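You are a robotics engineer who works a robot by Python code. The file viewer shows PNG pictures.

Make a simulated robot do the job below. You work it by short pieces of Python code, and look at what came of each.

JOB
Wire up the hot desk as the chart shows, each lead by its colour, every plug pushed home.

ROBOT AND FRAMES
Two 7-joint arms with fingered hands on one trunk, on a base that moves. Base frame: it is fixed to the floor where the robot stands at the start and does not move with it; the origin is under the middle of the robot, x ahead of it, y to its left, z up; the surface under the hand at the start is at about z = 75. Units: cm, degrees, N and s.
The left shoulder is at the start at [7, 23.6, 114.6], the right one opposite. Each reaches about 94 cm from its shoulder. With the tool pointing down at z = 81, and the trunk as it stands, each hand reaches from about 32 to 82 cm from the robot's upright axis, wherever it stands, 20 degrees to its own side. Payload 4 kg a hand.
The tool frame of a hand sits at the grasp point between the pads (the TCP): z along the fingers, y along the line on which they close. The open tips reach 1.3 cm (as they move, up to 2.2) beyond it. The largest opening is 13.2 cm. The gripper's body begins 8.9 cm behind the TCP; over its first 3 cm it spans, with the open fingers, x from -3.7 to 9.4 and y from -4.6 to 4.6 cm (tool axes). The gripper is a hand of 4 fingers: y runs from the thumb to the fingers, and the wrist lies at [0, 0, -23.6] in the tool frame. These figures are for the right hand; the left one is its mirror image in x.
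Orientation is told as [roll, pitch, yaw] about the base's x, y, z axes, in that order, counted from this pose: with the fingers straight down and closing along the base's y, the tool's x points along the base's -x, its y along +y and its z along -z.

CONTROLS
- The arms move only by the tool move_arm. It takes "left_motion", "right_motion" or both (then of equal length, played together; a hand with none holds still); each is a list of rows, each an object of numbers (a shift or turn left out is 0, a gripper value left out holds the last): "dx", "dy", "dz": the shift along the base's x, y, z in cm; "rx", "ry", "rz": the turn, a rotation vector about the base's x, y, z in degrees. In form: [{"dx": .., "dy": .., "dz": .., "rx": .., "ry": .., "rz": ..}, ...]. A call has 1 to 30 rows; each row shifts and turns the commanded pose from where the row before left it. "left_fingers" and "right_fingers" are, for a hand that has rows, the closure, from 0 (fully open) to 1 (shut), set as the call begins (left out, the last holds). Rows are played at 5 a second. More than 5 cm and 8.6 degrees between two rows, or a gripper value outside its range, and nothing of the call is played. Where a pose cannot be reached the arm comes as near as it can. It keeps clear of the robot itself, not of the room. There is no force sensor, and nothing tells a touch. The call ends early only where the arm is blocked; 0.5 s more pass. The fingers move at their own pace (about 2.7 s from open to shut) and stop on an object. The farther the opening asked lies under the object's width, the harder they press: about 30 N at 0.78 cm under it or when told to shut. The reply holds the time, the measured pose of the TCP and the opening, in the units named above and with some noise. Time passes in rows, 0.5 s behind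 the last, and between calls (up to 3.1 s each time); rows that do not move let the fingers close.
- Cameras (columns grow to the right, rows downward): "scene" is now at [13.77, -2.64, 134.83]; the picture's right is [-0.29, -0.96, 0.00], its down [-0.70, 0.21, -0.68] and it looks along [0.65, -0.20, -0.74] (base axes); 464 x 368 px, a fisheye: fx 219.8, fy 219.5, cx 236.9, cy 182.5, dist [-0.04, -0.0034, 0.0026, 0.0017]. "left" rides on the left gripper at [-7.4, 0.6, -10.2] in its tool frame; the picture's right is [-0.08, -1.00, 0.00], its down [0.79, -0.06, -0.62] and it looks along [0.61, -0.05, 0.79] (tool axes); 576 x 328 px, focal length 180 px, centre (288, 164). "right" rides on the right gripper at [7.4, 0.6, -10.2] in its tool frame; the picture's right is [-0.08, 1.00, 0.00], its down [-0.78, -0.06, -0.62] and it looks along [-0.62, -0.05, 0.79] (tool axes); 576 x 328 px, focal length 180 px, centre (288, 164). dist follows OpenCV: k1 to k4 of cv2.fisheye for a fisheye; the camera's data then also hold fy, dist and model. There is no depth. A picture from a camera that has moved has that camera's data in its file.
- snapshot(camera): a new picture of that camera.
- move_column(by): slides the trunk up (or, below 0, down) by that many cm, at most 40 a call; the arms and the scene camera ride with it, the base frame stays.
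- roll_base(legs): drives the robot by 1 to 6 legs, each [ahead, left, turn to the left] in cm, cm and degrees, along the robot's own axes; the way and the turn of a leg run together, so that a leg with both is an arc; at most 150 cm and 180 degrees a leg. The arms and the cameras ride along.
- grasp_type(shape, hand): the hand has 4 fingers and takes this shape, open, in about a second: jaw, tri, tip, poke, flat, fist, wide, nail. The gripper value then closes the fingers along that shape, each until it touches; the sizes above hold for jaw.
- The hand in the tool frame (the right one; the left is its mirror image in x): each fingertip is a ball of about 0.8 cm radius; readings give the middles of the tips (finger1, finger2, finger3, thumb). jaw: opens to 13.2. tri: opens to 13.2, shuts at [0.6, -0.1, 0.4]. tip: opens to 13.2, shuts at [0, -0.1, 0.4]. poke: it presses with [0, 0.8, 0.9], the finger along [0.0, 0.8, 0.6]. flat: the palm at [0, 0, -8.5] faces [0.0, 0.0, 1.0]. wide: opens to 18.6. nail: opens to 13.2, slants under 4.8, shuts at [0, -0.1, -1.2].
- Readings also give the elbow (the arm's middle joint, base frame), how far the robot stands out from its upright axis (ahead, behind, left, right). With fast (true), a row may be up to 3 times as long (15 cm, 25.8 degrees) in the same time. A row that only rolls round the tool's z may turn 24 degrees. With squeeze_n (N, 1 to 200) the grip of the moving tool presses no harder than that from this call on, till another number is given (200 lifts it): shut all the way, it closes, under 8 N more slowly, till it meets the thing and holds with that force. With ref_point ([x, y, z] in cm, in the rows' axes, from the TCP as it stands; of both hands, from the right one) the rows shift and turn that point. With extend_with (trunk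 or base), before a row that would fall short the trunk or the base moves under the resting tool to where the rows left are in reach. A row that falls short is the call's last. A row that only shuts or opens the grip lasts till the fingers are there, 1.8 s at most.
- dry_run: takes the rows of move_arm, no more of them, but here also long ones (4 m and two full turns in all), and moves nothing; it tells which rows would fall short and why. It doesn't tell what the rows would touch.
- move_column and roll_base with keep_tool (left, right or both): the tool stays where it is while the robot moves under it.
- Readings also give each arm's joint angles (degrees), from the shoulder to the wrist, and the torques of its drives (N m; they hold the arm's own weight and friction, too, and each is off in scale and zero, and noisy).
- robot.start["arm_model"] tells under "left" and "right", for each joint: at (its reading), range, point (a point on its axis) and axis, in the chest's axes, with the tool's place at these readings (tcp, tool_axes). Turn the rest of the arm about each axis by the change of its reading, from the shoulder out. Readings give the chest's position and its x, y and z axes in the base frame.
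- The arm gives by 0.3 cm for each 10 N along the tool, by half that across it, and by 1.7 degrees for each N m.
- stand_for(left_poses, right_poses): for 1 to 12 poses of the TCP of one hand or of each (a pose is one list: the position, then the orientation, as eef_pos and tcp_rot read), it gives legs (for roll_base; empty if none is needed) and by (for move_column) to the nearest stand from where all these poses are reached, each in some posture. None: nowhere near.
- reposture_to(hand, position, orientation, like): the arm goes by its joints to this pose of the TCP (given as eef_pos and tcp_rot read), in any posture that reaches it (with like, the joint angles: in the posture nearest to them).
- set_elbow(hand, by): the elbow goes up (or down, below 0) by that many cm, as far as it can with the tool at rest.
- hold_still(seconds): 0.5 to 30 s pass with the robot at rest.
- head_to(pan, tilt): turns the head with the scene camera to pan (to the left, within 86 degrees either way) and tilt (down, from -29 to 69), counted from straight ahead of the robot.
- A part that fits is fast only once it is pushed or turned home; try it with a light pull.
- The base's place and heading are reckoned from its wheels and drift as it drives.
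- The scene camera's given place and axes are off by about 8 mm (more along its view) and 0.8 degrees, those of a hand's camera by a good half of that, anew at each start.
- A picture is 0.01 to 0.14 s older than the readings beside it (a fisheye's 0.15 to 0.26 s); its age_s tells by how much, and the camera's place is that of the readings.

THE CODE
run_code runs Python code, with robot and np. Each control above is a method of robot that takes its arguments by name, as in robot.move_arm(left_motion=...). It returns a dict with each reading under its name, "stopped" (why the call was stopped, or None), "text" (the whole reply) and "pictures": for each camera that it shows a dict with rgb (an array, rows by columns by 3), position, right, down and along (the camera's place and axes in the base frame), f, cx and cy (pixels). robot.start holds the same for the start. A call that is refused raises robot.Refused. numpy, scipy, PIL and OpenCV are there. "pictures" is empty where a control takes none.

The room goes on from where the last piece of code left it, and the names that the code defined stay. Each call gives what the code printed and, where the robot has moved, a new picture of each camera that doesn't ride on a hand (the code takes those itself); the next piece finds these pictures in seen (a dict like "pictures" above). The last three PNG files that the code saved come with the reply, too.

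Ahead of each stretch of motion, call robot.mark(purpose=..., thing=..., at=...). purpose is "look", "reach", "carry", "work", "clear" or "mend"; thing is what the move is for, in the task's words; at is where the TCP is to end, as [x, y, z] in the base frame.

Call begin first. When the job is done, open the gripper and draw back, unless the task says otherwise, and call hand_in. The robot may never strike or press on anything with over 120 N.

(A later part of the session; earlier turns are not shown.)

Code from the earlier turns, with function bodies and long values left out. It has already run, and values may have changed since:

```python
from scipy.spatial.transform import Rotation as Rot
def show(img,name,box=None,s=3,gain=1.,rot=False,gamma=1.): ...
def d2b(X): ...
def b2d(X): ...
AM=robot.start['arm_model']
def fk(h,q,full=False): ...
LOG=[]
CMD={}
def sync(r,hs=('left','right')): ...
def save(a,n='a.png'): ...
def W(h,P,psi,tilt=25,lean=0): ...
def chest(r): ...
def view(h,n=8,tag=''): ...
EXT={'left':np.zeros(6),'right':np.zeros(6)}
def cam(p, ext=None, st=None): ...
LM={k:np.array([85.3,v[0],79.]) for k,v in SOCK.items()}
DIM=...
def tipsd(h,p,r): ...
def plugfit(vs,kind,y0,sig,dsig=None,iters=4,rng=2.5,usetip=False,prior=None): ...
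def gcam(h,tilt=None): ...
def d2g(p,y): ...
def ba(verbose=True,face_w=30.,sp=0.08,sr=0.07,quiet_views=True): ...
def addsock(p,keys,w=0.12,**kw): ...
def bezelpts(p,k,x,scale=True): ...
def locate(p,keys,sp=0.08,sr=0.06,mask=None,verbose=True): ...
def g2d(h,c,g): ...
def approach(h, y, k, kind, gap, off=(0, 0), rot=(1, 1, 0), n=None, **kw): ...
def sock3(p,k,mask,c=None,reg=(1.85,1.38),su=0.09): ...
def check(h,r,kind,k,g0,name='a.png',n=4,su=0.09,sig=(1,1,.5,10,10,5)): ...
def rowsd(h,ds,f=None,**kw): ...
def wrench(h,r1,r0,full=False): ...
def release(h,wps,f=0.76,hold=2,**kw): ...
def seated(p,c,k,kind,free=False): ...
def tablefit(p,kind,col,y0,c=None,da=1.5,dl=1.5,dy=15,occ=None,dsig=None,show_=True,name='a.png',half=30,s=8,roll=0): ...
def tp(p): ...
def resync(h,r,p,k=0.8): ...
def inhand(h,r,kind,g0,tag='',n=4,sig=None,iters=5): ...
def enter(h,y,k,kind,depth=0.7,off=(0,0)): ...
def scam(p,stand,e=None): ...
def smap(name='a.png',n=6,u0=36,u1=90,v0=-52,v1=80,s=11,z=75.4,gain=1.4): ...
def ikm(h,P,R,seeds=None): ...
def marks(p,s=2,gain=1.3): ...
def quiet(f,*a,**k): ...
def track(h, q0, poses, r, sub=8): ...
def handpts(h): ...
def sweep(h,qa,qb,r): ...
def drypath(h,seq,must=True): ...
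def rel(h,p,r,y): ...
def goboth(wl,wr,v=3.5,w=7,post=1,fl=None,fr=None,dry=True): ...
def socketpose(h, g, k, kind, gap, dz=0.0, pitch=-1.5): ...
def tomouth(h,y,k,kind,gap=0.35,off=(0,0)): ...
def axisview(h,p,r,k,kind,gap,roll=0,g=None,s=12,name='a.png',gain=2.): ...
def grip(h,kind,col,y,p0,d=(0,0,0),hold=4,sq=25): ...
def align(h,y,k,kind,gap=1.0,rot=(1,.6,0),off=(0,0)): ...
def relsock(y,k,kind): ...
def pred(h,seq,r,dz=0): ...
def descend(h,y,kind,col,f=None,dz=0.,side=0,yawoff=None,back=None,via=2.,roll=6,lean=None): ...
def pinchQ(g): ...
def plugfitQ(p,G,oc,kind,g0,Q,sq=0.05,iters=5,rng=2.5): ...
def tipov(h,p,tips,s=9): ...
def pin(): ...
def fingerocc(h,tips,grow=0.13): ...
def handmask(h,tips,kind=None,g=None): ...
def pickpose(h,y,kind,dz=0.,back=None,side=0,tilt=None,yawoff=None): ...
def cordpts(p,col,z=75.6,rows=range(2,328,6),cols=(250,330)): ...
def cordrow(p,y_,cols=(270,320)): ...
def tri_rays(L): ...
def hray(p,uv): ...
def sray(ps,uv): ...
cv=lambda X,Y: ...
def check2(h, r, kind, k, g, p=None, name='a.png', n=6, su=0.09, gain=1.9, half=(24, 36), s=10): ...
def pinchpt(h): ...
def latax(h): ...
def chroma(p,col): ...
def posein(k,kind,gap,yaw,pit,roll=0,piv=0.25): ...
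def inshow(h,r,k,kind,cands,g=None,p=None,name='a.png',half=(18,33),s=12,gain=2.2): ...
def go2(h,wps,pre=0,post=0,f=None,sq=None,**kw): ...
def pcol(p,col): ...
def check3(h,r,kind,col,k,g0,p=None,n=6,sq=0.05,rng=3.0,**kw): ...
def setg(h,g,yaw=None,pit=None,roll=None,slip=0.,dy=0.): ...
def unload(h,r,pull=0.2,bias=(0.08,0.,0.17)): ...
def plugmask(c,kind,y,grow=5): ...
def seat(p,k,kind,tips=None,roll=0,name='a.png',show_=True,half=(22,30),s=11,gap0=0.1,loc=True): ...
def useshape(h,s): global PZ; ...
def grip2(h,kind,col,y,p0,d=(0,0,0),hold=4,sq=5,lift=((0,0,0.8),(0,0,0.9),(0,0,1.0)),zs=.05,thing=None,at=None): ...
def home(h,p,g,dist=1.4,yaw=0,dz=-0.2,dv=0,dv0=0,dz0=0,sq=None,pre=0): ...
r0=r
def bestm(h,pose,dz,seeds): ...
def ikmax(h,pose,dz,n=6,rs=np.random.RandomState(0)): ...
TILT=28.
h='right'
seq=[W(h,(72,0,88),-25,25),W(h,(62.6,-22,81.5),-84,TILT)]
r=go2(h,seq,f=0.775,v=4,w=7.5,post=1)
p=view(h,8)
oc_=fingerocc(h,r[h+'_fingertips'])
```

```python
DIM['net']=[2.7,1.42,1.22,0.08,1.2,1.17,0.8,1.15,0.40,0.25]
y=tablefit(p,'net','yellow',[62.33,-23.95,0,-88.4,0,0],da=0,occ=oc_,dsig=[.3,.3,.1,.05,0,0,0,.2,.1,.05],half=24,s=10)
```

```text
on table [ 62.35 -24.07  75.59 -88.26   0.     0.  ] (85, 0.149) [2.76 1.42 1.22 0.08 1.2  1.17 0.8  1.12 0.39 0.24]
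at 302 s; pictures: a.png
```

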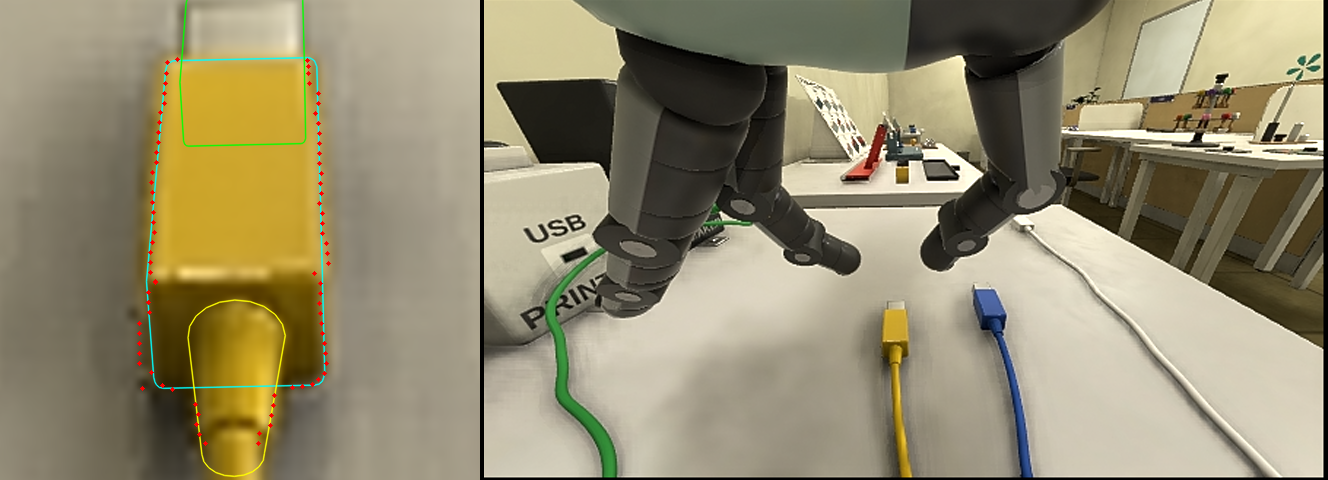

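```python
DIM['net']=[2.73,1.46,1.21,0.08,1.25,1.17,0.8,1.13,0.39,0.24]; rf=r; pa=p
r,p,y2=descend(h,y,'net','yellow',back=2.25,yawoff=4,via=2.0,roll=0,dz=0.05); wrench(h,r,rf)
yy,dd,E,q=plugfit([(p,cam(p),fingerocc(h,r[h+'_fingertips']))],'net',np.r_[y2[:2],75.53,y2[3:]],[1,1,0,10,0,0],[.3,.3,.2,.05,0,0,0,.2,.1,.05],iters=5); print(yy.round(2),dd.round(2),q)
```

```text
t 303.5 None rows 6 pos [ 62.35 -21.49  76.57] err [-0.01  0.11  0.52] ang [-84.2  28.5  -0.4] w 3.13 q [53.0, 46.0, -119.0, 93.0, -61.0, -45.0, 149.0] tips [[2.33, 10.07, -1.1], [0.02, 2.32, 0.56], [-2.28, 10.2, -1.21], [0.03, -2.43, 0.28]]
   tool [ 62.41 -21.58  76.35] [-84.4  28.4  -0.3] cmd [ 62.36 -21.6   76.05]
   plug [ 62.45 -24.05  75.56 -88.61   0.     0.  ] (70, 0.138)
   tips rel. plug [[-5.77, 9.87, 0.59], [-2.39, 2.35, 0.27], [-1.79, 10.31, 2.88], [-2.18, -2.4, 0.54]]
   push force (desk) [  1.1  -0.6 -14.7] res [ 0.87  0.84 -0.51  0.11  0.06  0.08  0.11]
[ 62.44 -24.14  75.53 -89.04   0.     0.  ] [2.78 1.44 1.2  0.08 1.25 1.17 0.8  1.12 0.39 0.24] (69, 0.093)
at 303 s; pictures: scene, a.png
```

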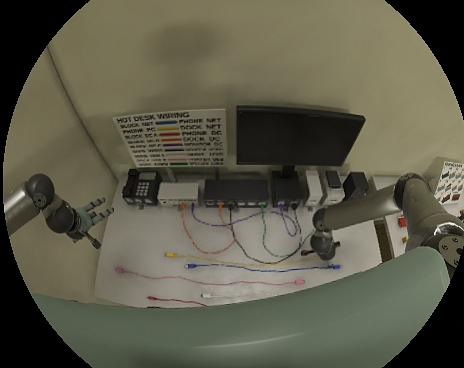

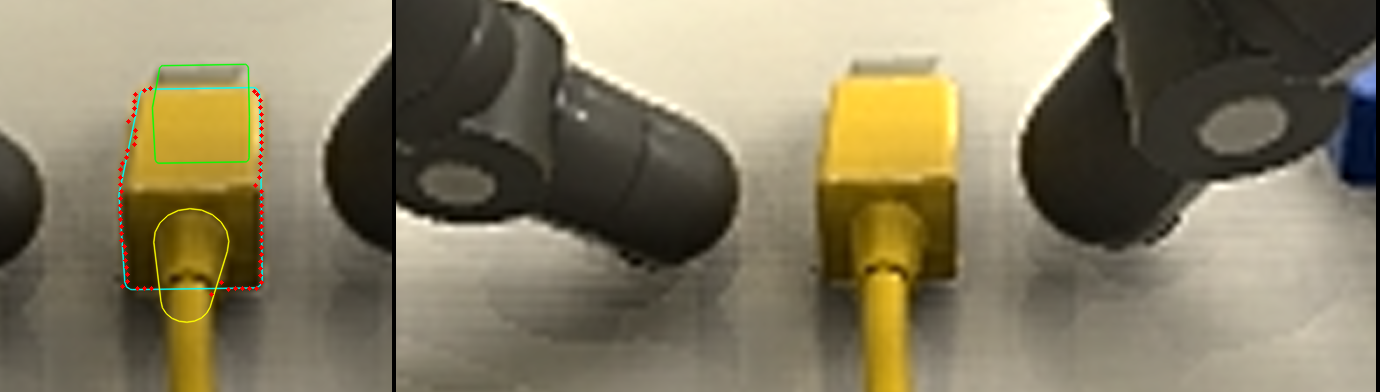

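```python
DIM['net']=[2.75,1.45,1.2,0.08,1.25,1.12,0.8,1.12,0.39,0.24]
r,p,g=grip2(h,'net','yellow',y2,p,d=(0,0,0.15),thing='yellow lead',at=(83,28.3,80))
```

```text
t 305.0 None pos [ 62.23 -21.49  76.54] err [-0.13  0.12  0.34] ang [-84.4  28.5  -0.8] w 1.14 tips [[2.32, 10.01, -0.97], [0.03, 0.86, 0.49], [-2.28, 10.2, -1.21], [0.02, -2.04, 0.46]] tq [11.35, 4.91, 4.63, -0.53, 1.42, -0.69, -0.01]
t 306.0 None pos [ 62.37 -21.71  78.91] err [ 0.01 -0.11  0.01] ang [-84.3  28.2   0. ] w 1.23 tips [[2.3, 9.27, -0.46], [0.03, 1.03, 0.56], [-2.33, 9.38, -0.49], [0.02, -1.92, 0.29]] tq [11.14, 6.59, 3.83, 1.04, -0.86, -0.36, -0.06]
   grip [ 2.35 -0.35 -0.8   0.82  0.74 -2.41] (32, 0.135) Q [-2.15 -0.01  0.33]
at 306 s; pictures: scene, a.png
```

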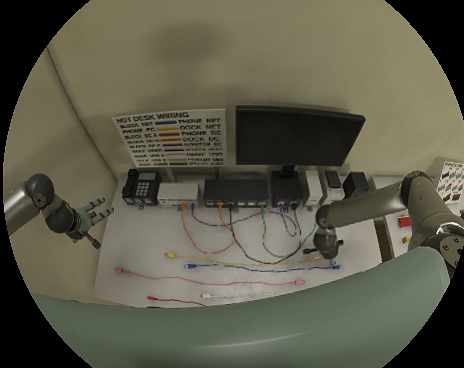

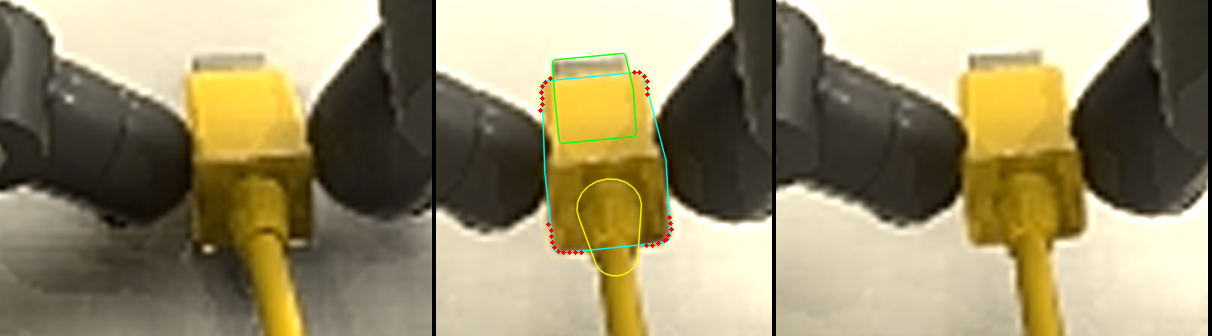

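```python
r=rowsd(h,[(0.3,0,0.6),(0.4,0,0.7),(0.5,0,0.7)],f=1.0,squeeze_n=14)
p,g,E=inhand(h,r,'net',g)
assert r[h+'_grip_width']>0.8
P,psi,t=socketpose(h,g,'dkNET','net',3.0,dz=0.1,pitch=g[4]); print(P,psi,t)
seq=[W(h,(67.5,-18,85),-30,28),W(h,(68,-2,86),25,28),W(h,(70,18,86),30,28),W(h,(75,27.5,83),10,28),W(h,P,psi,t)]
drypath(h,seq)
r=go2(h,seq,v=3.3,w=7,post=1)
p,g,y=check3(h,r,'net','white','dkNET',g,half=(26,36),s=9,gain=1.7); show(p['rgb'],'b.png',s=2,gain=1.5)
```

```text
t 307.1 None pos [ 63.42 -21.65  80.91] err [-0.15 -0.05  0.01] ang [-84.3  28.2   0. ] w 1.24 tips [[2.23, 7.94, 0.31], [0.02, 0.9, 0.58], [-2.28, 8.52, 0.09], [0.02, -1.92, 0.29]] tq [12.16, 6.64, 4.54, 1.04, -0.88, -0.29, -0.08]
   in hand [ 2.37 -0.38 -0.8   0.41  1.19 -2.89] slip [0.02 0.02] bias 0.13 30 0.1
[78.67370635 28.66227899 80.02466553] -0.40972450927038523 29.194151500492858
every row is in reach
t 313.4 None rows 30 pos [78.74 28.81 79.77] err [ 0.06  0.14 -0.25] ang [-0.3 29.6 -0.1] w 0.94 q [43.0, 3.0, -90.0, 65.0, -31.0, -64.0, 34.0] tips [[2.36, 7.73, 0.43], [-0.04, 0.72, 0.53], [-2.32, 8.83, 0.06], [0.0, -1.69, 0.27]]
   in hand [ 2.39 -0.6  -0.66 -1.22 -2.93 -4.59] slip [0.02 0.01] bias -0.09 26 0.1
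   sock3 dkNET cam shift [0.01 0.1  0.01] [ 87. -67. -69.] res 8.4 hole px 80
   gap 4.06 tip [-2.81 -0.02  0.17] rear(v,z) [ 0.08 -0.12] ypr [-1.5 -4.5 -4.4]
at 313 s; pictures: scene, a.png, b.png
```

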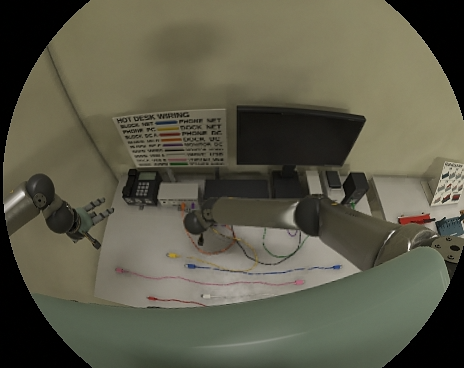

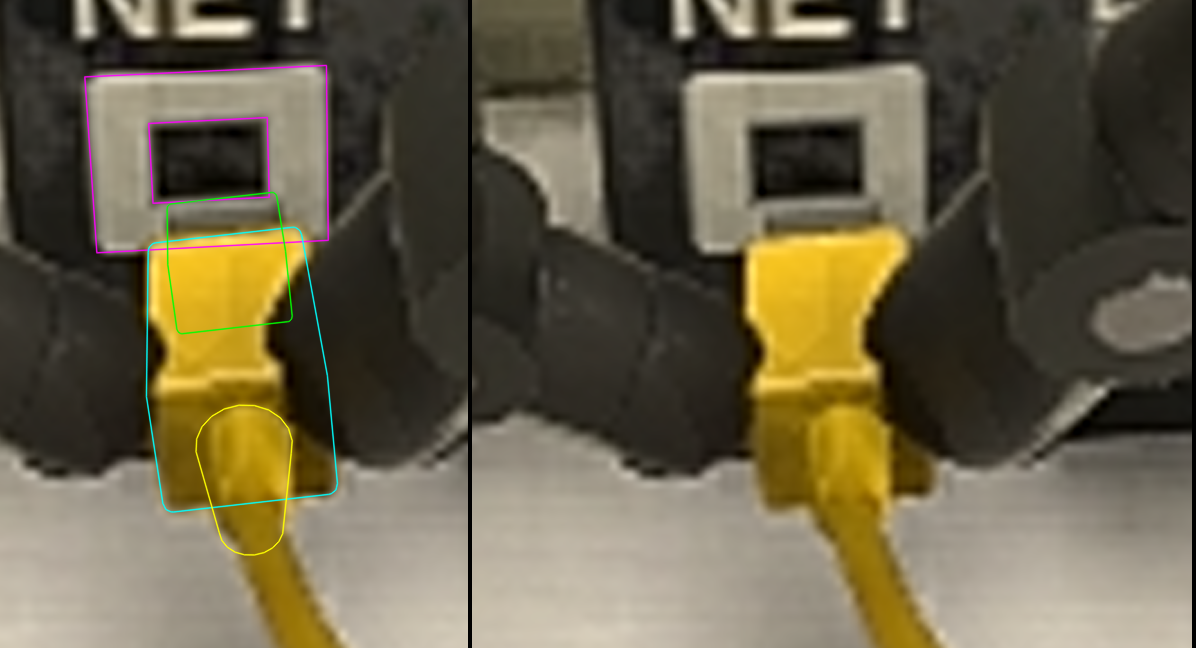

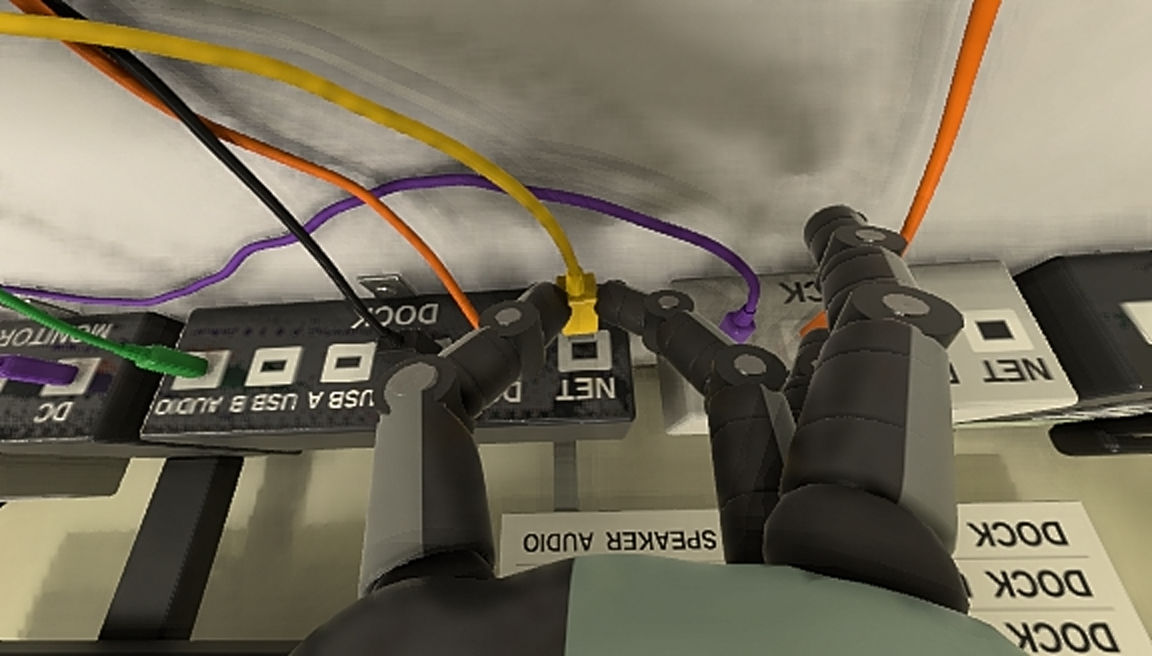

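```python
robot.mark(purpose='work',thing='yellow lead',at=list(d2b((82.8,28.5,80))))
b=approach(h,y,'dkNET','net',0.8,off=(0,0.0),rot=(1,0.75,0.9)); r=go2(h,[b],n=3,post=1)
p,g,y=check2(h,r,'net','dkNET',g,half=(26,32),s=10,gain=1.7)
```

```text
t 314.5 None rows 4 pos [80.76 28.52 80.12] err [0.03 0.01 0.02] ang [ 1.3 26.2  3.9] w 0.95 q [44.0, 5.0, -86.0, 65.0, -32.0, -56.0, 32.0] tips [[2.36, 7.73, 0.43], [-0.04, 0.72, 0.53], [-2.32, 8.83, 0.06], [0.0, -1.69, 0.27]]
   sock3 dkNET cam shift [-0.01  0.21  0.04] [ 66. -50. -49.] res 6.7 hole px 13
   gap 2.13 tip [-0.88 -0.16  0.15] rear(v,z) [-0.15  0.08] ypr [-0.1 -1.1 -0.7]
at 314 s; pictures: scene, a.png
```

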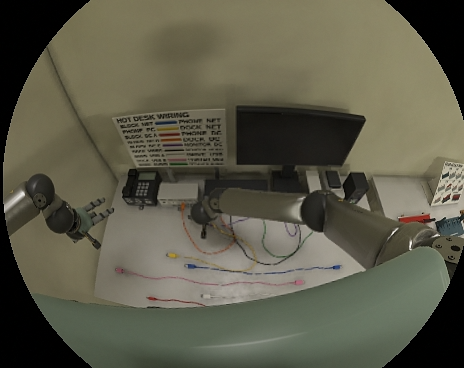

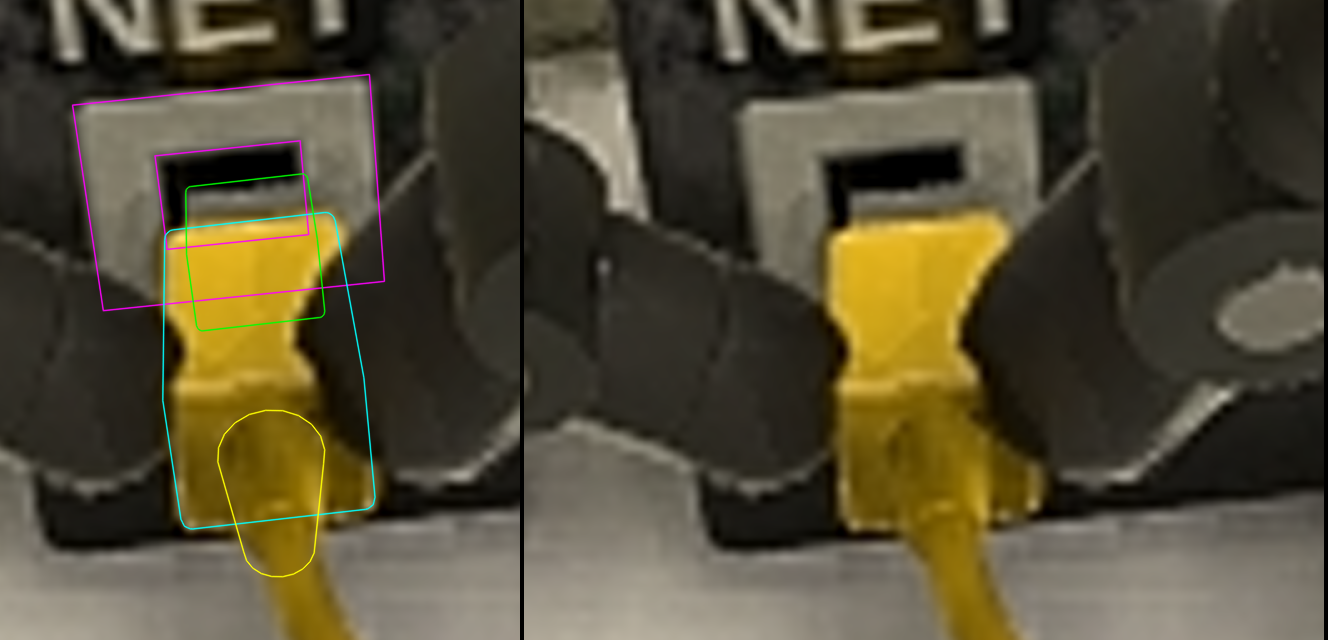

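```python
rf=r
r=enter(h,y,'dkNET','net',depth=0.55,off=(0.02,0.03)); wrench(h,r,rf)
p,g,y=check2(h,r,'net','dkNET',g,half=(26,32),s=10,gain=1.9)
```

```text
t 316.1 None pos [81.84 28.7  79.9 ] err [-0.31  0.01 -0.08] ang [ 1.4 26.1  4. ] w 0.98 tips [[2.29, 7.78, 0.39], [-0.02, 0.67, 0.38], [-2.32, 8.83, 0.06], [0.0, -1.69, 0.27]] tq [18.1, -1.42, 6.91, 2.75, 1.31, -0.7, -0.08]
   push force (desk) [ 3.5 -0.4 -0.4] res [ 0.25 -0.07  0.05 -0.08 -0.03  0.02  0.01]
   sock3 dkNET cam shift [-0.    0.1  -0.03] [ 44. -31.  42.] res 8.3 hole px 0
   gap 1.0 tip [ 0.25 -0.02  0.02] rear(v,z) [-0.02 -0.04] ypr [-0.  -1.  -0.8]
at 316 s; pictures: scene, a.png
```

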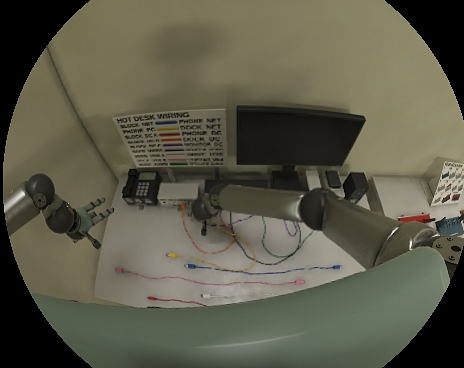

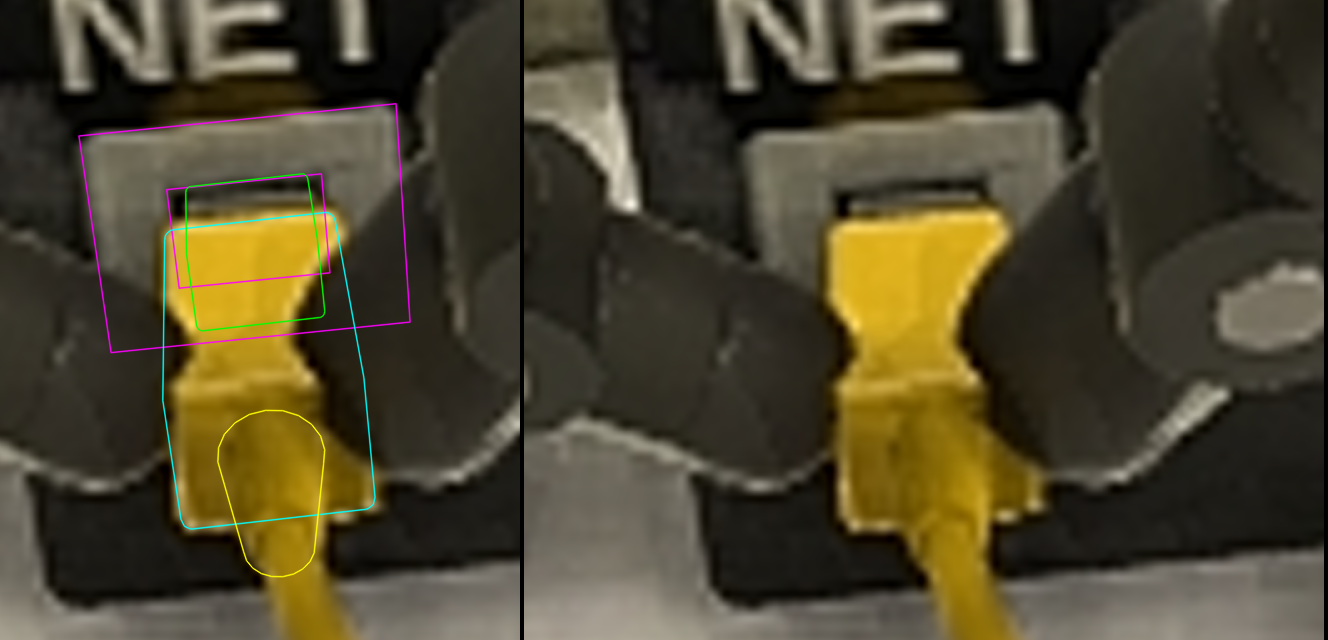

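```python
r,g3=home(h,p,g,dist=1.85,yaw=3.5,dz=-0.05,dv=0.1,sq=24,pre=1); wrench(h,r,rf)
p,c=inshow(h,r,'dkNET','net',[(0.5,0,0,0),(0.12,0,0,0)],g3,half=(21,28),s=10,gain=2.2)
```

```text
t 317.7 None pos [82.91 28.65 79.99] err [-1.09 -0.13  0.06] ang [ 4.7 25.7  4. ] w 0.91 tips [[2.3, 7.76, 0.29], [-0.02, 0.67, 0.38], [-2.31, 8.35, 0.04], [0.04, -1.58, 0.21]]
   push force (desk) [20.5  6.4 -5.1] res [ 0.63  0.08 -0.4  -0.07 -0.05  0.06 -0.21]
   sock3 dkNET cam shift [0.02 0.2  0.1 ] [ 18. -11.   0.] res 6.5 hole px 0
   tips rel. socket [[-4.92, 8.16, 0.04], [-2.23, 1.21, 0.47], [-0.93, 8.91, 2.31], [-2.18, -1.04, 0.44]]
at 318 s; pictures: scene, a.png
```

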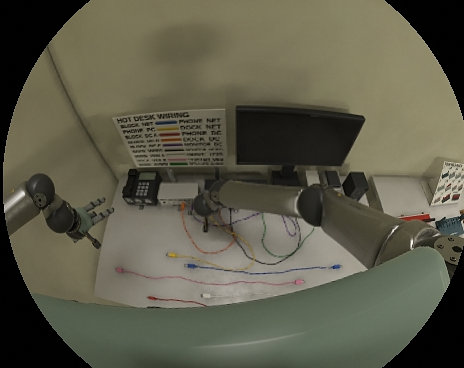

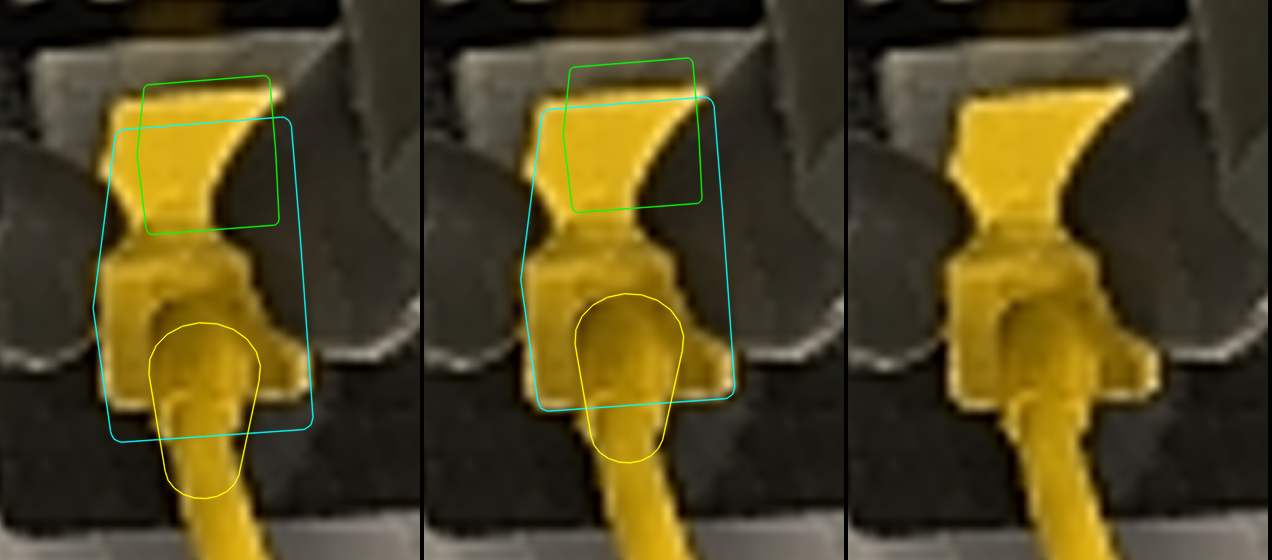

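```python
r=unload(h,r,pull=0.2,bias=(0.03,0.05,0)); wrench(h,r,rf)
robot.mark(purpose='clear',thing='yellow lead',at=list(d2b((62,-25,92))))
Pc=b2d(CMD[h][0])
r=go2(h,[W(h,Pc+[-0.8,0,1.7],4,26,3),W(h,Pc+[-2.6,-0.3,4.0],2,26,1)],pre=2,f=0.79,v=1.6,post=0)
p=view(h,8); y,im=seat(p,'dkNET','net',r[h+'_fingertips'],half=(24,28),s=10)
ps=smap('b.png',n=6); r0=r
```

```text
t 318.5 None pos [82.83 28.6  80.02] err [ 0.15 -0.    0.03] ang [ 4.6 26.4  4.2] w 0.93 tips [[2.3, 7.76, 0.29], [-0.02, 0.67, 0.38], [-2.31, 8.35, 0.04], [0.04, -1.58, 0.21]] tq [16.52, -3.01, 5.79, 4.23, 0.72, 0.03, -0.19]
   push force (desk) [-0.7  0.5 -0. ] res [ 0.96  0.4  -0.31 -0.03 -0.08  0.11 -0.1 ]
t 321.2 None rows 7 pos [80.22 28.5  84.09] err [0.14 0.2  0.1 ] ang [ 2.  26.4  1.2] w 2.77 q [44.0, 6.0, -81.0, 72.0, -43.0, -64.0, 36.0] tips [[2.35, 10.26, -1.23], [-0.02, 2.31, 0.53], [-2.34, 9.82, -0.8], [-0.02, -2.42, 0.26]]
   sock3 dkNET cam shift [0.02 0.12 0.11] [ 74. -56.   0.] res 7.8 hole px 0
  seated dkNET gap 0.11 [0.01 0.  ] [-0.   0.4 -1.4] (63, 0.205)
at 321 s; pictures: scene, a.png, b.png
```

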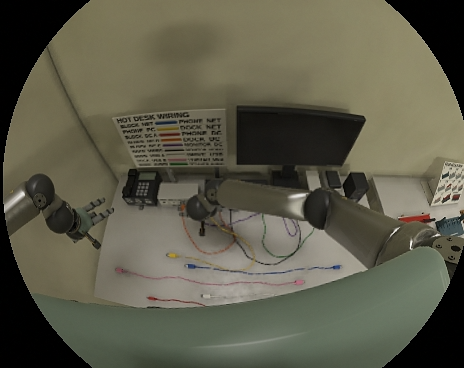

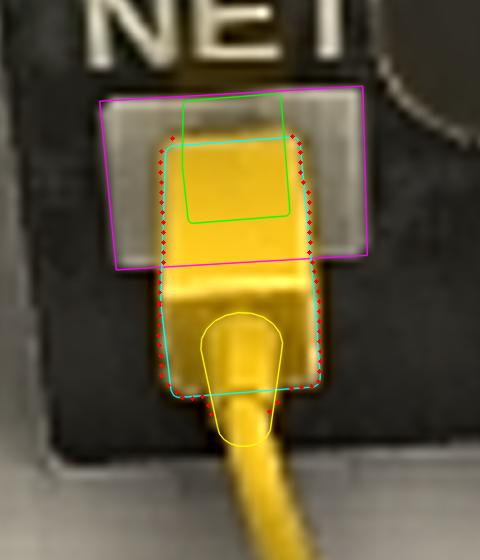

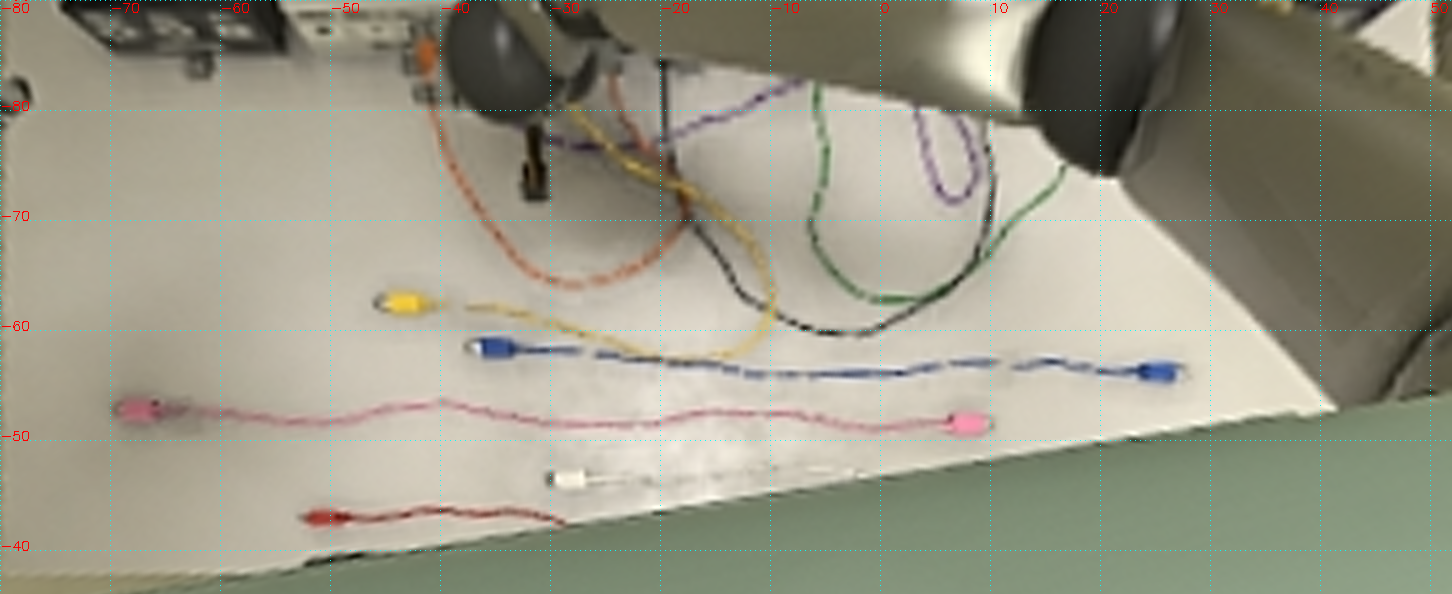

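```python
TILT=20.; h='left'; useshape(h,'tip')
wl=[W('left',(61.5,50,91),75,22),W('left',(62.5,42.2,81.5),85,TILT)]
wr=[W('right',(72,10,91),0,24),W('right',(60,-22,92),-30,20)]
drypath('left',wl+[W('left',(62.5,42.2,76),85,TILT),W('left',(70,52,84),40,TILT),W('left',(78,61.8,80),-2,TILT),W('left',(83,61.8,80),-6,TILT)],must=False)
pred('left',wl+[W('left',(62.5,42.2,76),85,TILT),W('left',(70,52,84),40,TILT),W('left',(78,61.8,80),-2,TILT),W('left',(83,61.8,80),-6,TILT)],r0); pred('right',wr,r0)
print(LM['phPC'],LM['phNET'],LM['phDC'],LM['blNET'],LM['blA'], EXT)
```

```text
left hand would fall short: row 3 (row 3: the arm would meet the other arm; short by 4.5 cm and 0.0 degrees; another posture of the arm reaches the last pose; with extend_with the robot looks for a place from which the rows are in reach)
   [62. 50. 91.] [  72.   39. -114.  114.  -83.  -40.  149.] err 0.0 margin 1.0 elbow [ 54.  64. 133.]
   [62. 42. 82.] [  62.   24. -113.   92.  -76.  -38.  153.] err 0.0 margin 8.0 elbow [ 57.  56. 126.]
   [62. 42. 76.] [  57.   21. -116.   82.  -66.  -39.  145.] err 0.0 margin 18.0 elbow [ 56.  54. 123.]
   [70. 52. 84.] [  78.   39. -132.   99.  -41.  -36.   87.] err 0.0 margin 15.0 elbow [ 55.  64. 135.]
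   [78. 62. 80.] [  78.   40. -146.   73.   -9.   -5.   32.] err 0.0 margin 1.0 elbow [ 54.  65. 134.]
   [83. 62. 80.] [  76.   34. -145.   61.  -10.    4.   30.] err 0.0 margin 2.0 elbow [ 56.  62. 133.]
   [72. 10. 91.] [  9.  21. -34. 111. -83. -85.  39.] err 0.0 margin 1.0 elbow [ 47. -16. 110.]
   [ 60. -22.  92.] [-57.  65.  12. 132. -39. -55.  38.] err 0.0 margin 9.0 elbow [ 33. -40. 133.]
[85.29677181 61.83238447 79.16876176] [85.30127348 66.84842501 79.17322818] [85.29641642 56.81674882 79.16953162] [85.30072132 48.92710922 79.17151414] [85.30174349 44.52437761 79.1736169 ] {'left': array([ 0.05336395,  0.17134858,  0.54667529, -0.15095627,  0.02159656,
        1.62744911]), 'right': array([-0.15607666, -0.36515897, -0.57150822, -0.53552376,  0.1665904 ,
       -0.43328827])}
at 321 s; pictures: scene
```

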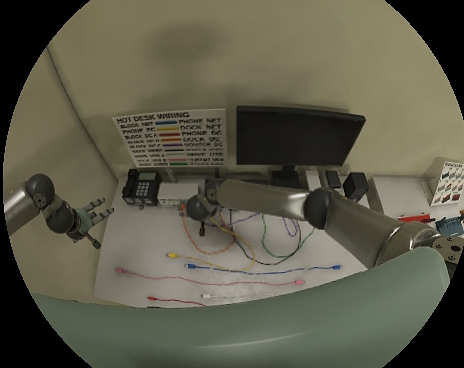

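```python
wr=[W('right',(74,10,88),-5,18),W('right',(64,-22,88),-40,12)]
wl=[W('left',(60.5,60,97),65,23),W('left',(61.8,50,88),78,21),W('left',(62.5,42.2,81.5),85,TILT)]
robot.mark(purpose='reach',thing='yellow lead',at=list(d2b((62.5,42.3,76.4))))
r=goboth(wl,wr,v=3.5,w=7,post=1,fl=0.775)
p=view(h,8); tp(p); oc_=fingerocc(h,r[h+'_fingertips'])
y=tablefit(p,'net','yellow',[62.5,44.7,0,89,0,0],da=1.5,dl=1.5,dy=15,occ=oc_,dsig=[.2,.2,.05,0,0,0,0,0,0,0],half=26,s=9)
print(r['left_fingertips'])
```

```text
every row is in reach
left t 325.9 None pos [62.46 42.08 81.39] err [-0.04 -0.12 -0.11] q [64.0, 23.0, -118.0, 94.0, -73.0, -37.0, 155.0] w 2.98
right t 325.9 None pos [ 63.85 -21.89  88.12] err [-0.15  0.11  0.12] q [28.0, 81.0, -76.0, 121.0, -46.0, -42.0, 74.0] w 2.77
   tool [62.49 42.29 81.53] [85.  20.1 -0.1] cmd [62.5 42.2 81.5]
   on table [62.56 44.44 75.58 86.76  0.    0.  ] (104, 0.138) [2.79 1.51 1.2  0.08 1.25 1.12 0.8  1.12 0.39 0.24]
[[-2.3, 10.32, -1.18], [-0.02, 2.2, 0.39], [2.33, 10.22, -1.34], [-0.04, -2.4, 0.27]]
at 326 s; pictures: scene, a.png
```

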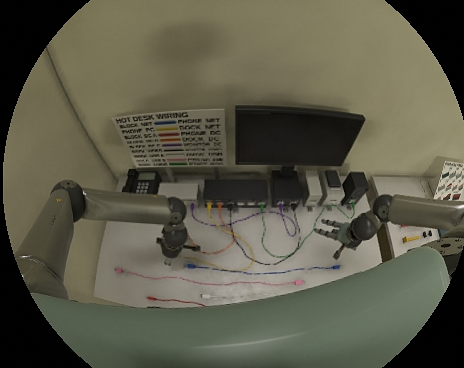

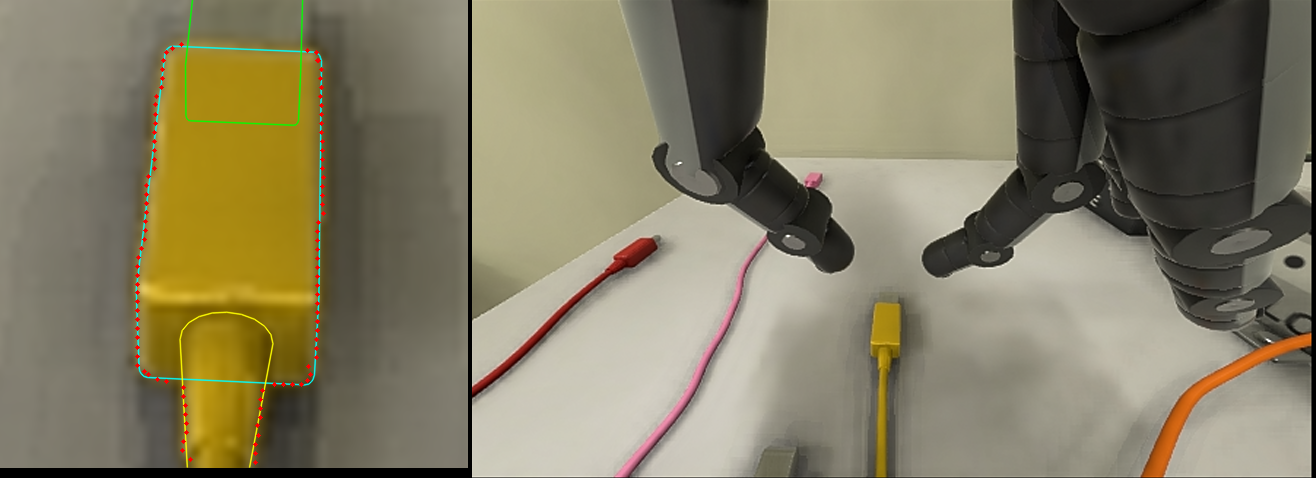

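```python
DIM['net']=[2.76,1.48,1.2,0.08,1.25,1.12,0.8,1.12,0.39,0.24]; rf=r
r,p,y2=descend(h,y,'net','yellow',back=2.28,yawoff=-4,via=2.0,roll=0,dz=0.15); wrench(h,r,rf)
save(tipov(h,p,r[h+'_fingertips']),'b.png')
```

```text
t 327.2 None rows 5 pos [62.5  41.91 76.46] err [-0.02 -0.09  0.31] ang [83.1 20.4  0.3] w 3.08 q [60.0, 20.0, -120.0, 84.0, -65.0, -37.0, 146.0] tips [[-2.3, 10.32, -1.18], [-0.02, 2.2, 0.39], [2.33, 10.22, -1.34], [-0.04, -2.4, 0.27]]
   tool [62.62 41.94 76.54] [83.1 20.4  0.3] cmd [62.51 42.   76.15]
   plug [62.63 44.25 75.61 86.14  0.    0.  ] (98, 0.205)
   tips rel. plug [[-5.41, -10.32, 1.18], [-2.3, -2.35, 0.54], [-1.12, -10.45, 2.94], [-2.12, 2.25, 0.67]]
   push force (desk) [  1.8  -0.5 -12.8] res [-0.15 -0.6  -0.42  0.   -0.02 -0.05  0.01]
at 327 s; pictures: scene, a.png, b.png
```

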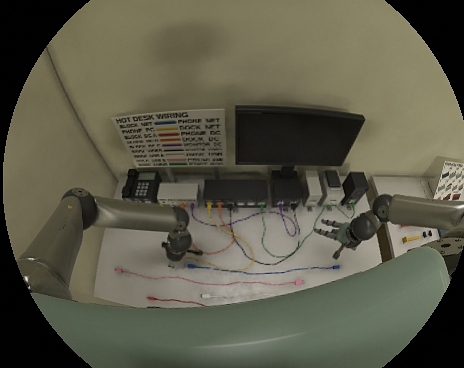

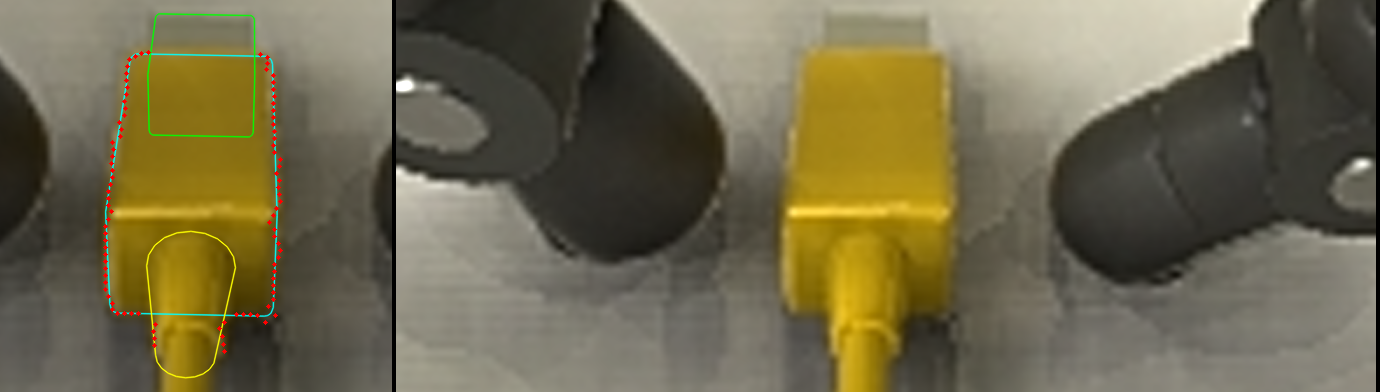

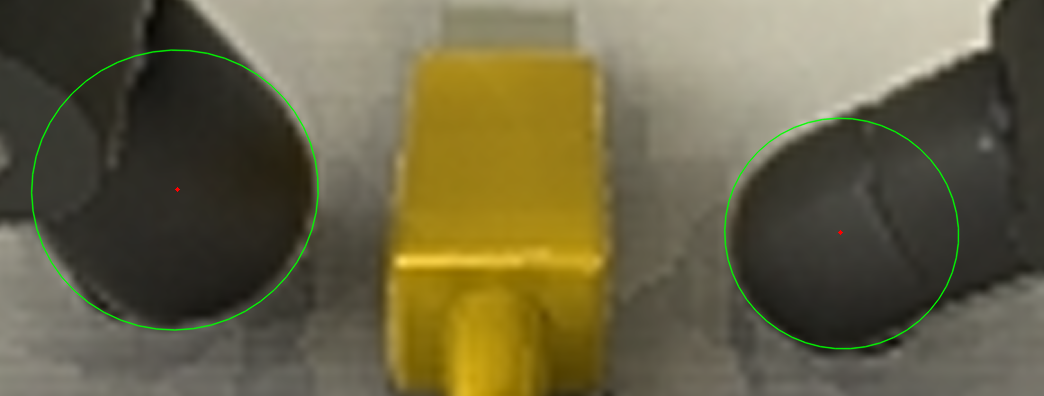

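```python
r,p,g=grip2(h,'net','yellow',y2,p,d=(0,0,0.12),thing='yellow lead',at=(83,61.8,80))
```

```text
t 328.6 None pos [62.5  41.98 76.45] err [-0.01 -0.02  0.18] ang [83.2 20.3  0.5] w 1.19 tips [[-2.29, 10.19, -1.04], [-0.12, 1.11, 0.51], [2.3, 10.26, -1.21], [0.09, -1.75, 0.29]] tq [16.5, -1.57, 7.0, 2.81, 1.03, -0.43, 0.26]
t 330.4 None pos [62.68 41.99 79.01] err [ 0.17 -0.01  0.04] ang [82.9 20.2  0.1] w 0.97 tips [[-2.32, 8.87, -0.18], [-0.02, 1.07, 0.68], [2.33, 8.96, -0.21], [0.03, -1.86, 0.39]] tq [16.87, -0.32, 7.53, 4.37, -0.26, -0.12, 0.25]
   grip [ 2.3   0.29 -0.99  1.88 -0.79 -0.59] (57, 0.197) Q [-2.14 -0.01  0.55]
at 330 s; pictures: scene, a.png
```

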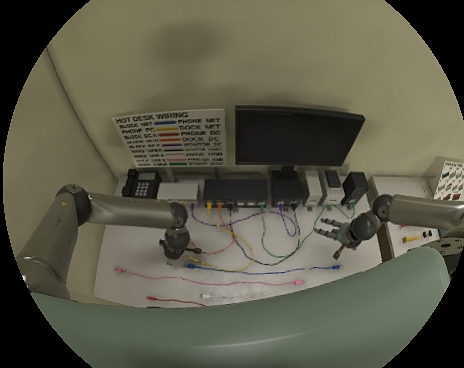

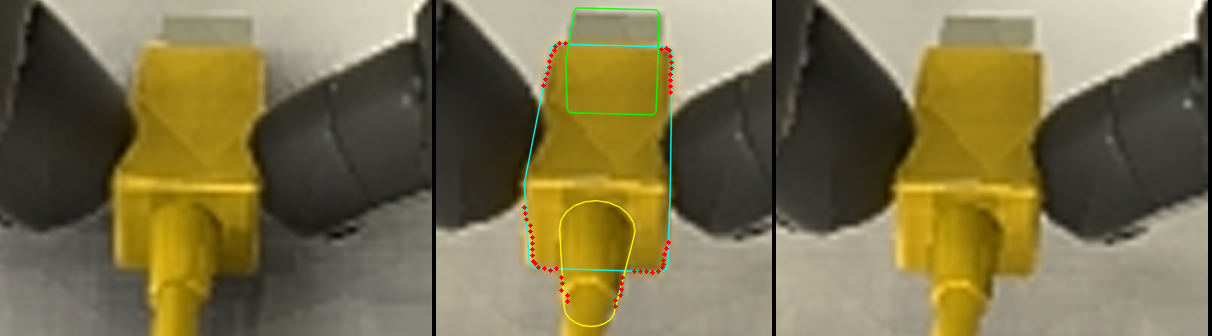

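```python
r=rowsd(h,[(0.2,0.3,0.6),(0.3,0.4,0.7),(0.4,0.6,0.7)],f=1.0,squeeze_n=14)
p,g,E=inhand(h,r,'net',g)
assert r[h+'_grip_width']>0.7
P,psi,t=socketpose(h,g,'phPC','net',3.0,dz=0.1,pitch=g[4]); print(P,psi,t)
seq=[W(h,(67,50,83.5),55,TILT),W(h,(73.5,59,83),18,TILT),W(h,P,psi,t)]
drypath(h,seq)
r=go2(h,seq,v=3.0,w=7,post=1)
p,g,y=check3(h,r,'net','white','phPC',g,half=(30,40),s=8,gain=1.7); show(p['rgb'],'b.png',s=2,gain=1.5)
```

```text
t 331.5 None pos [63.26 43.37 81.07] err [-0.15  0.07  0.1 ] ang [82.9 20.3 -0. ] w 1.0 tips [[-2.28, 7.85, 0.31], [-0.01, 1.1, 0.52], [2.23, 7.9, 0.31], [-0.01, -1.7, 0.42]] tq [17.0, -0.98, 7.81, 4.28, -0.36, -0.11, 0.18]
   in hand [ 2.33  0.28 -0.94  1.88 -2.41  0.38] slip [ 0.01 -0.01] bias -0.15 53 0.21
[78.75012379 61.63071999 80.30470476] -1.884072596533579 17.586470497220944
every row is in reach
t 334.9 None rows 15 pos [78.96 61.83 80.44] err [0.21 0.2  0.14] ang [-1.7 17.7 -0. ] w 0.95 q [69.0, 46.0, -122.0, 70.0, -24.0, -5.0, 18.0] tips [[-2.24, 7.7, 0.4], [-0.01, 1.1, 0.52], [2.22, 7.76, 0.36], [-0.01, -1.7, 0.42]]
   in hand [ 2.33  0.28 -0.94  1.75 -1.99  1.05] slip [0.02 0.01] bias 0.04 50 0.21
   sock3 phPC cam shift [-0.01  0.07 -0.01] [ 95. -73. -75.] res 7.7 hole px 143
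   gap 4.03 tip [-2.78  0.32  0.17] rear(v,z) [0.32 0.2 ] ypr [-0.   0.4  1.1]
at 335 s; pictures: scene, a.png, b.png
```

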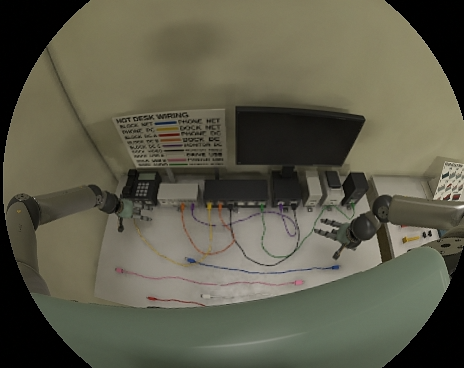

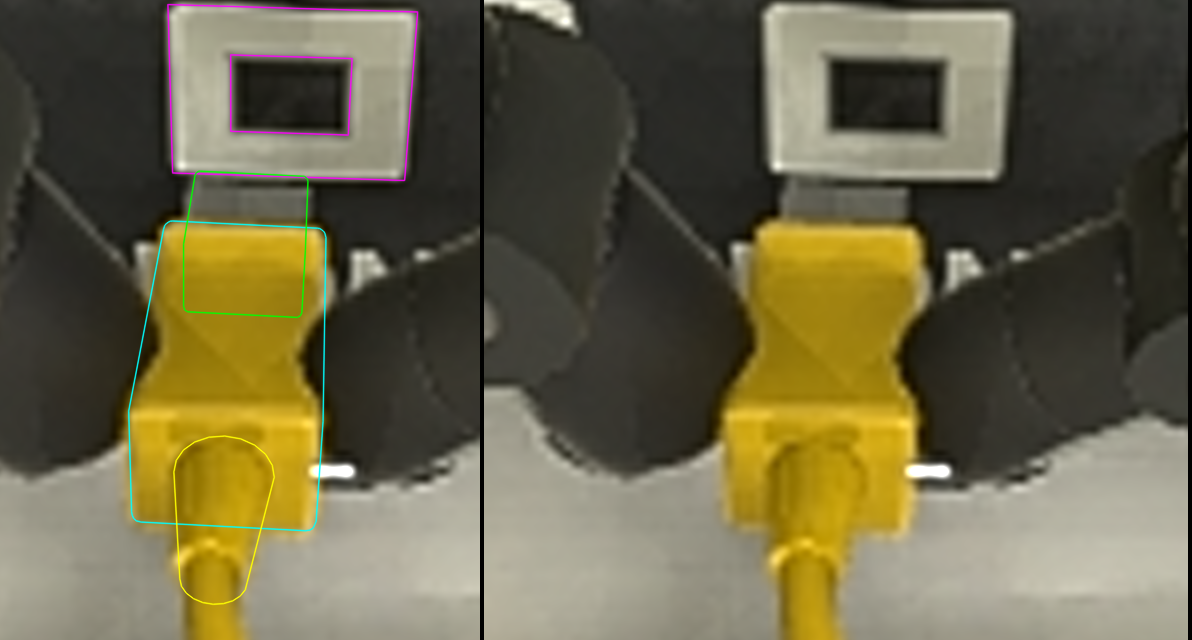

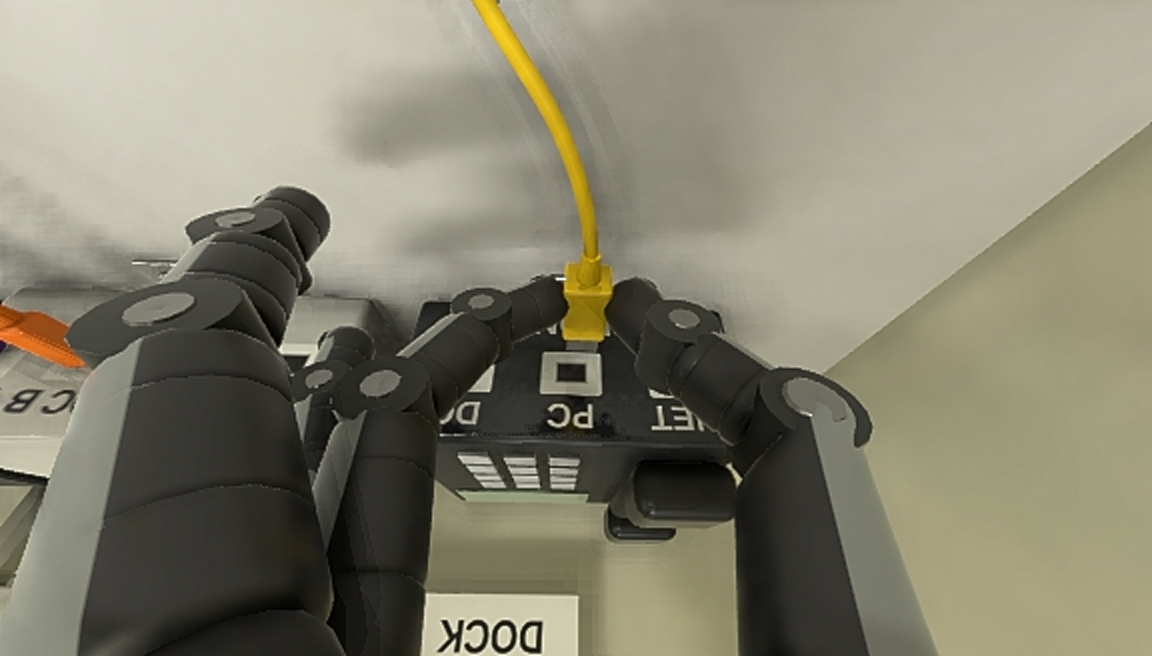

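```python
DIM['net'][4]=1.2; DIM['net'][5]=1.17; g=setg(h,g,pit=-1.4)
p,g,y=check2(h,r,'net','phPC',g,p=p,half=(30,40),s=8,gain=1.7)
robot.mark(purpose='work',thing='yellow lead',at=list(d2b((82.9,61.6,80.2))))
b=approach(h,y,'phPC','net',0.8,off=(0,0.0),rot=(1,0.6,0.8)); r=go2(h,[b],n=3,post=1)
p,g,y=check2(h,r,'net','phPC',g,half=(30,36),s=9,gain=1.7)
```

```text
sock3 phPC cam shift [-0.01  0.06 -0.01] [ 95. -72. -75.] res 7.7 hole px 143
   gap 4.03 tip [-2.83  0.32  0.14] rear(v,z) [0.32 0.2 ] ypr [-0.   1.   1.1]
t 336.1 None rows 4 pos [80.72 61.37 80.2 ] err [-0.05  0.05  0.06] ang [-1.7 18.  -1. ] w 0.95 q [68.0, 43.0, -121.0, 66.0, -24.0, -2.0, 18.0] tips [[-2.24, 7.7, 0.4], [-0.01, 1.1, 0.52], [2.22, 7.76, 0.36], [-0.01, -1.7, 0.42]]
   sock3 phPC cam shift [ 0.   -0.04  0.05] [ 83. -63. -73.] res 8.2 hole px 72
   gap 2.22 tip [-1.02 -0.12  0.04] rear(v,z) [-0.14  0.08] ypr [0.2 0.6 0.2]
at 336 s; pictures: scene, a.png
```

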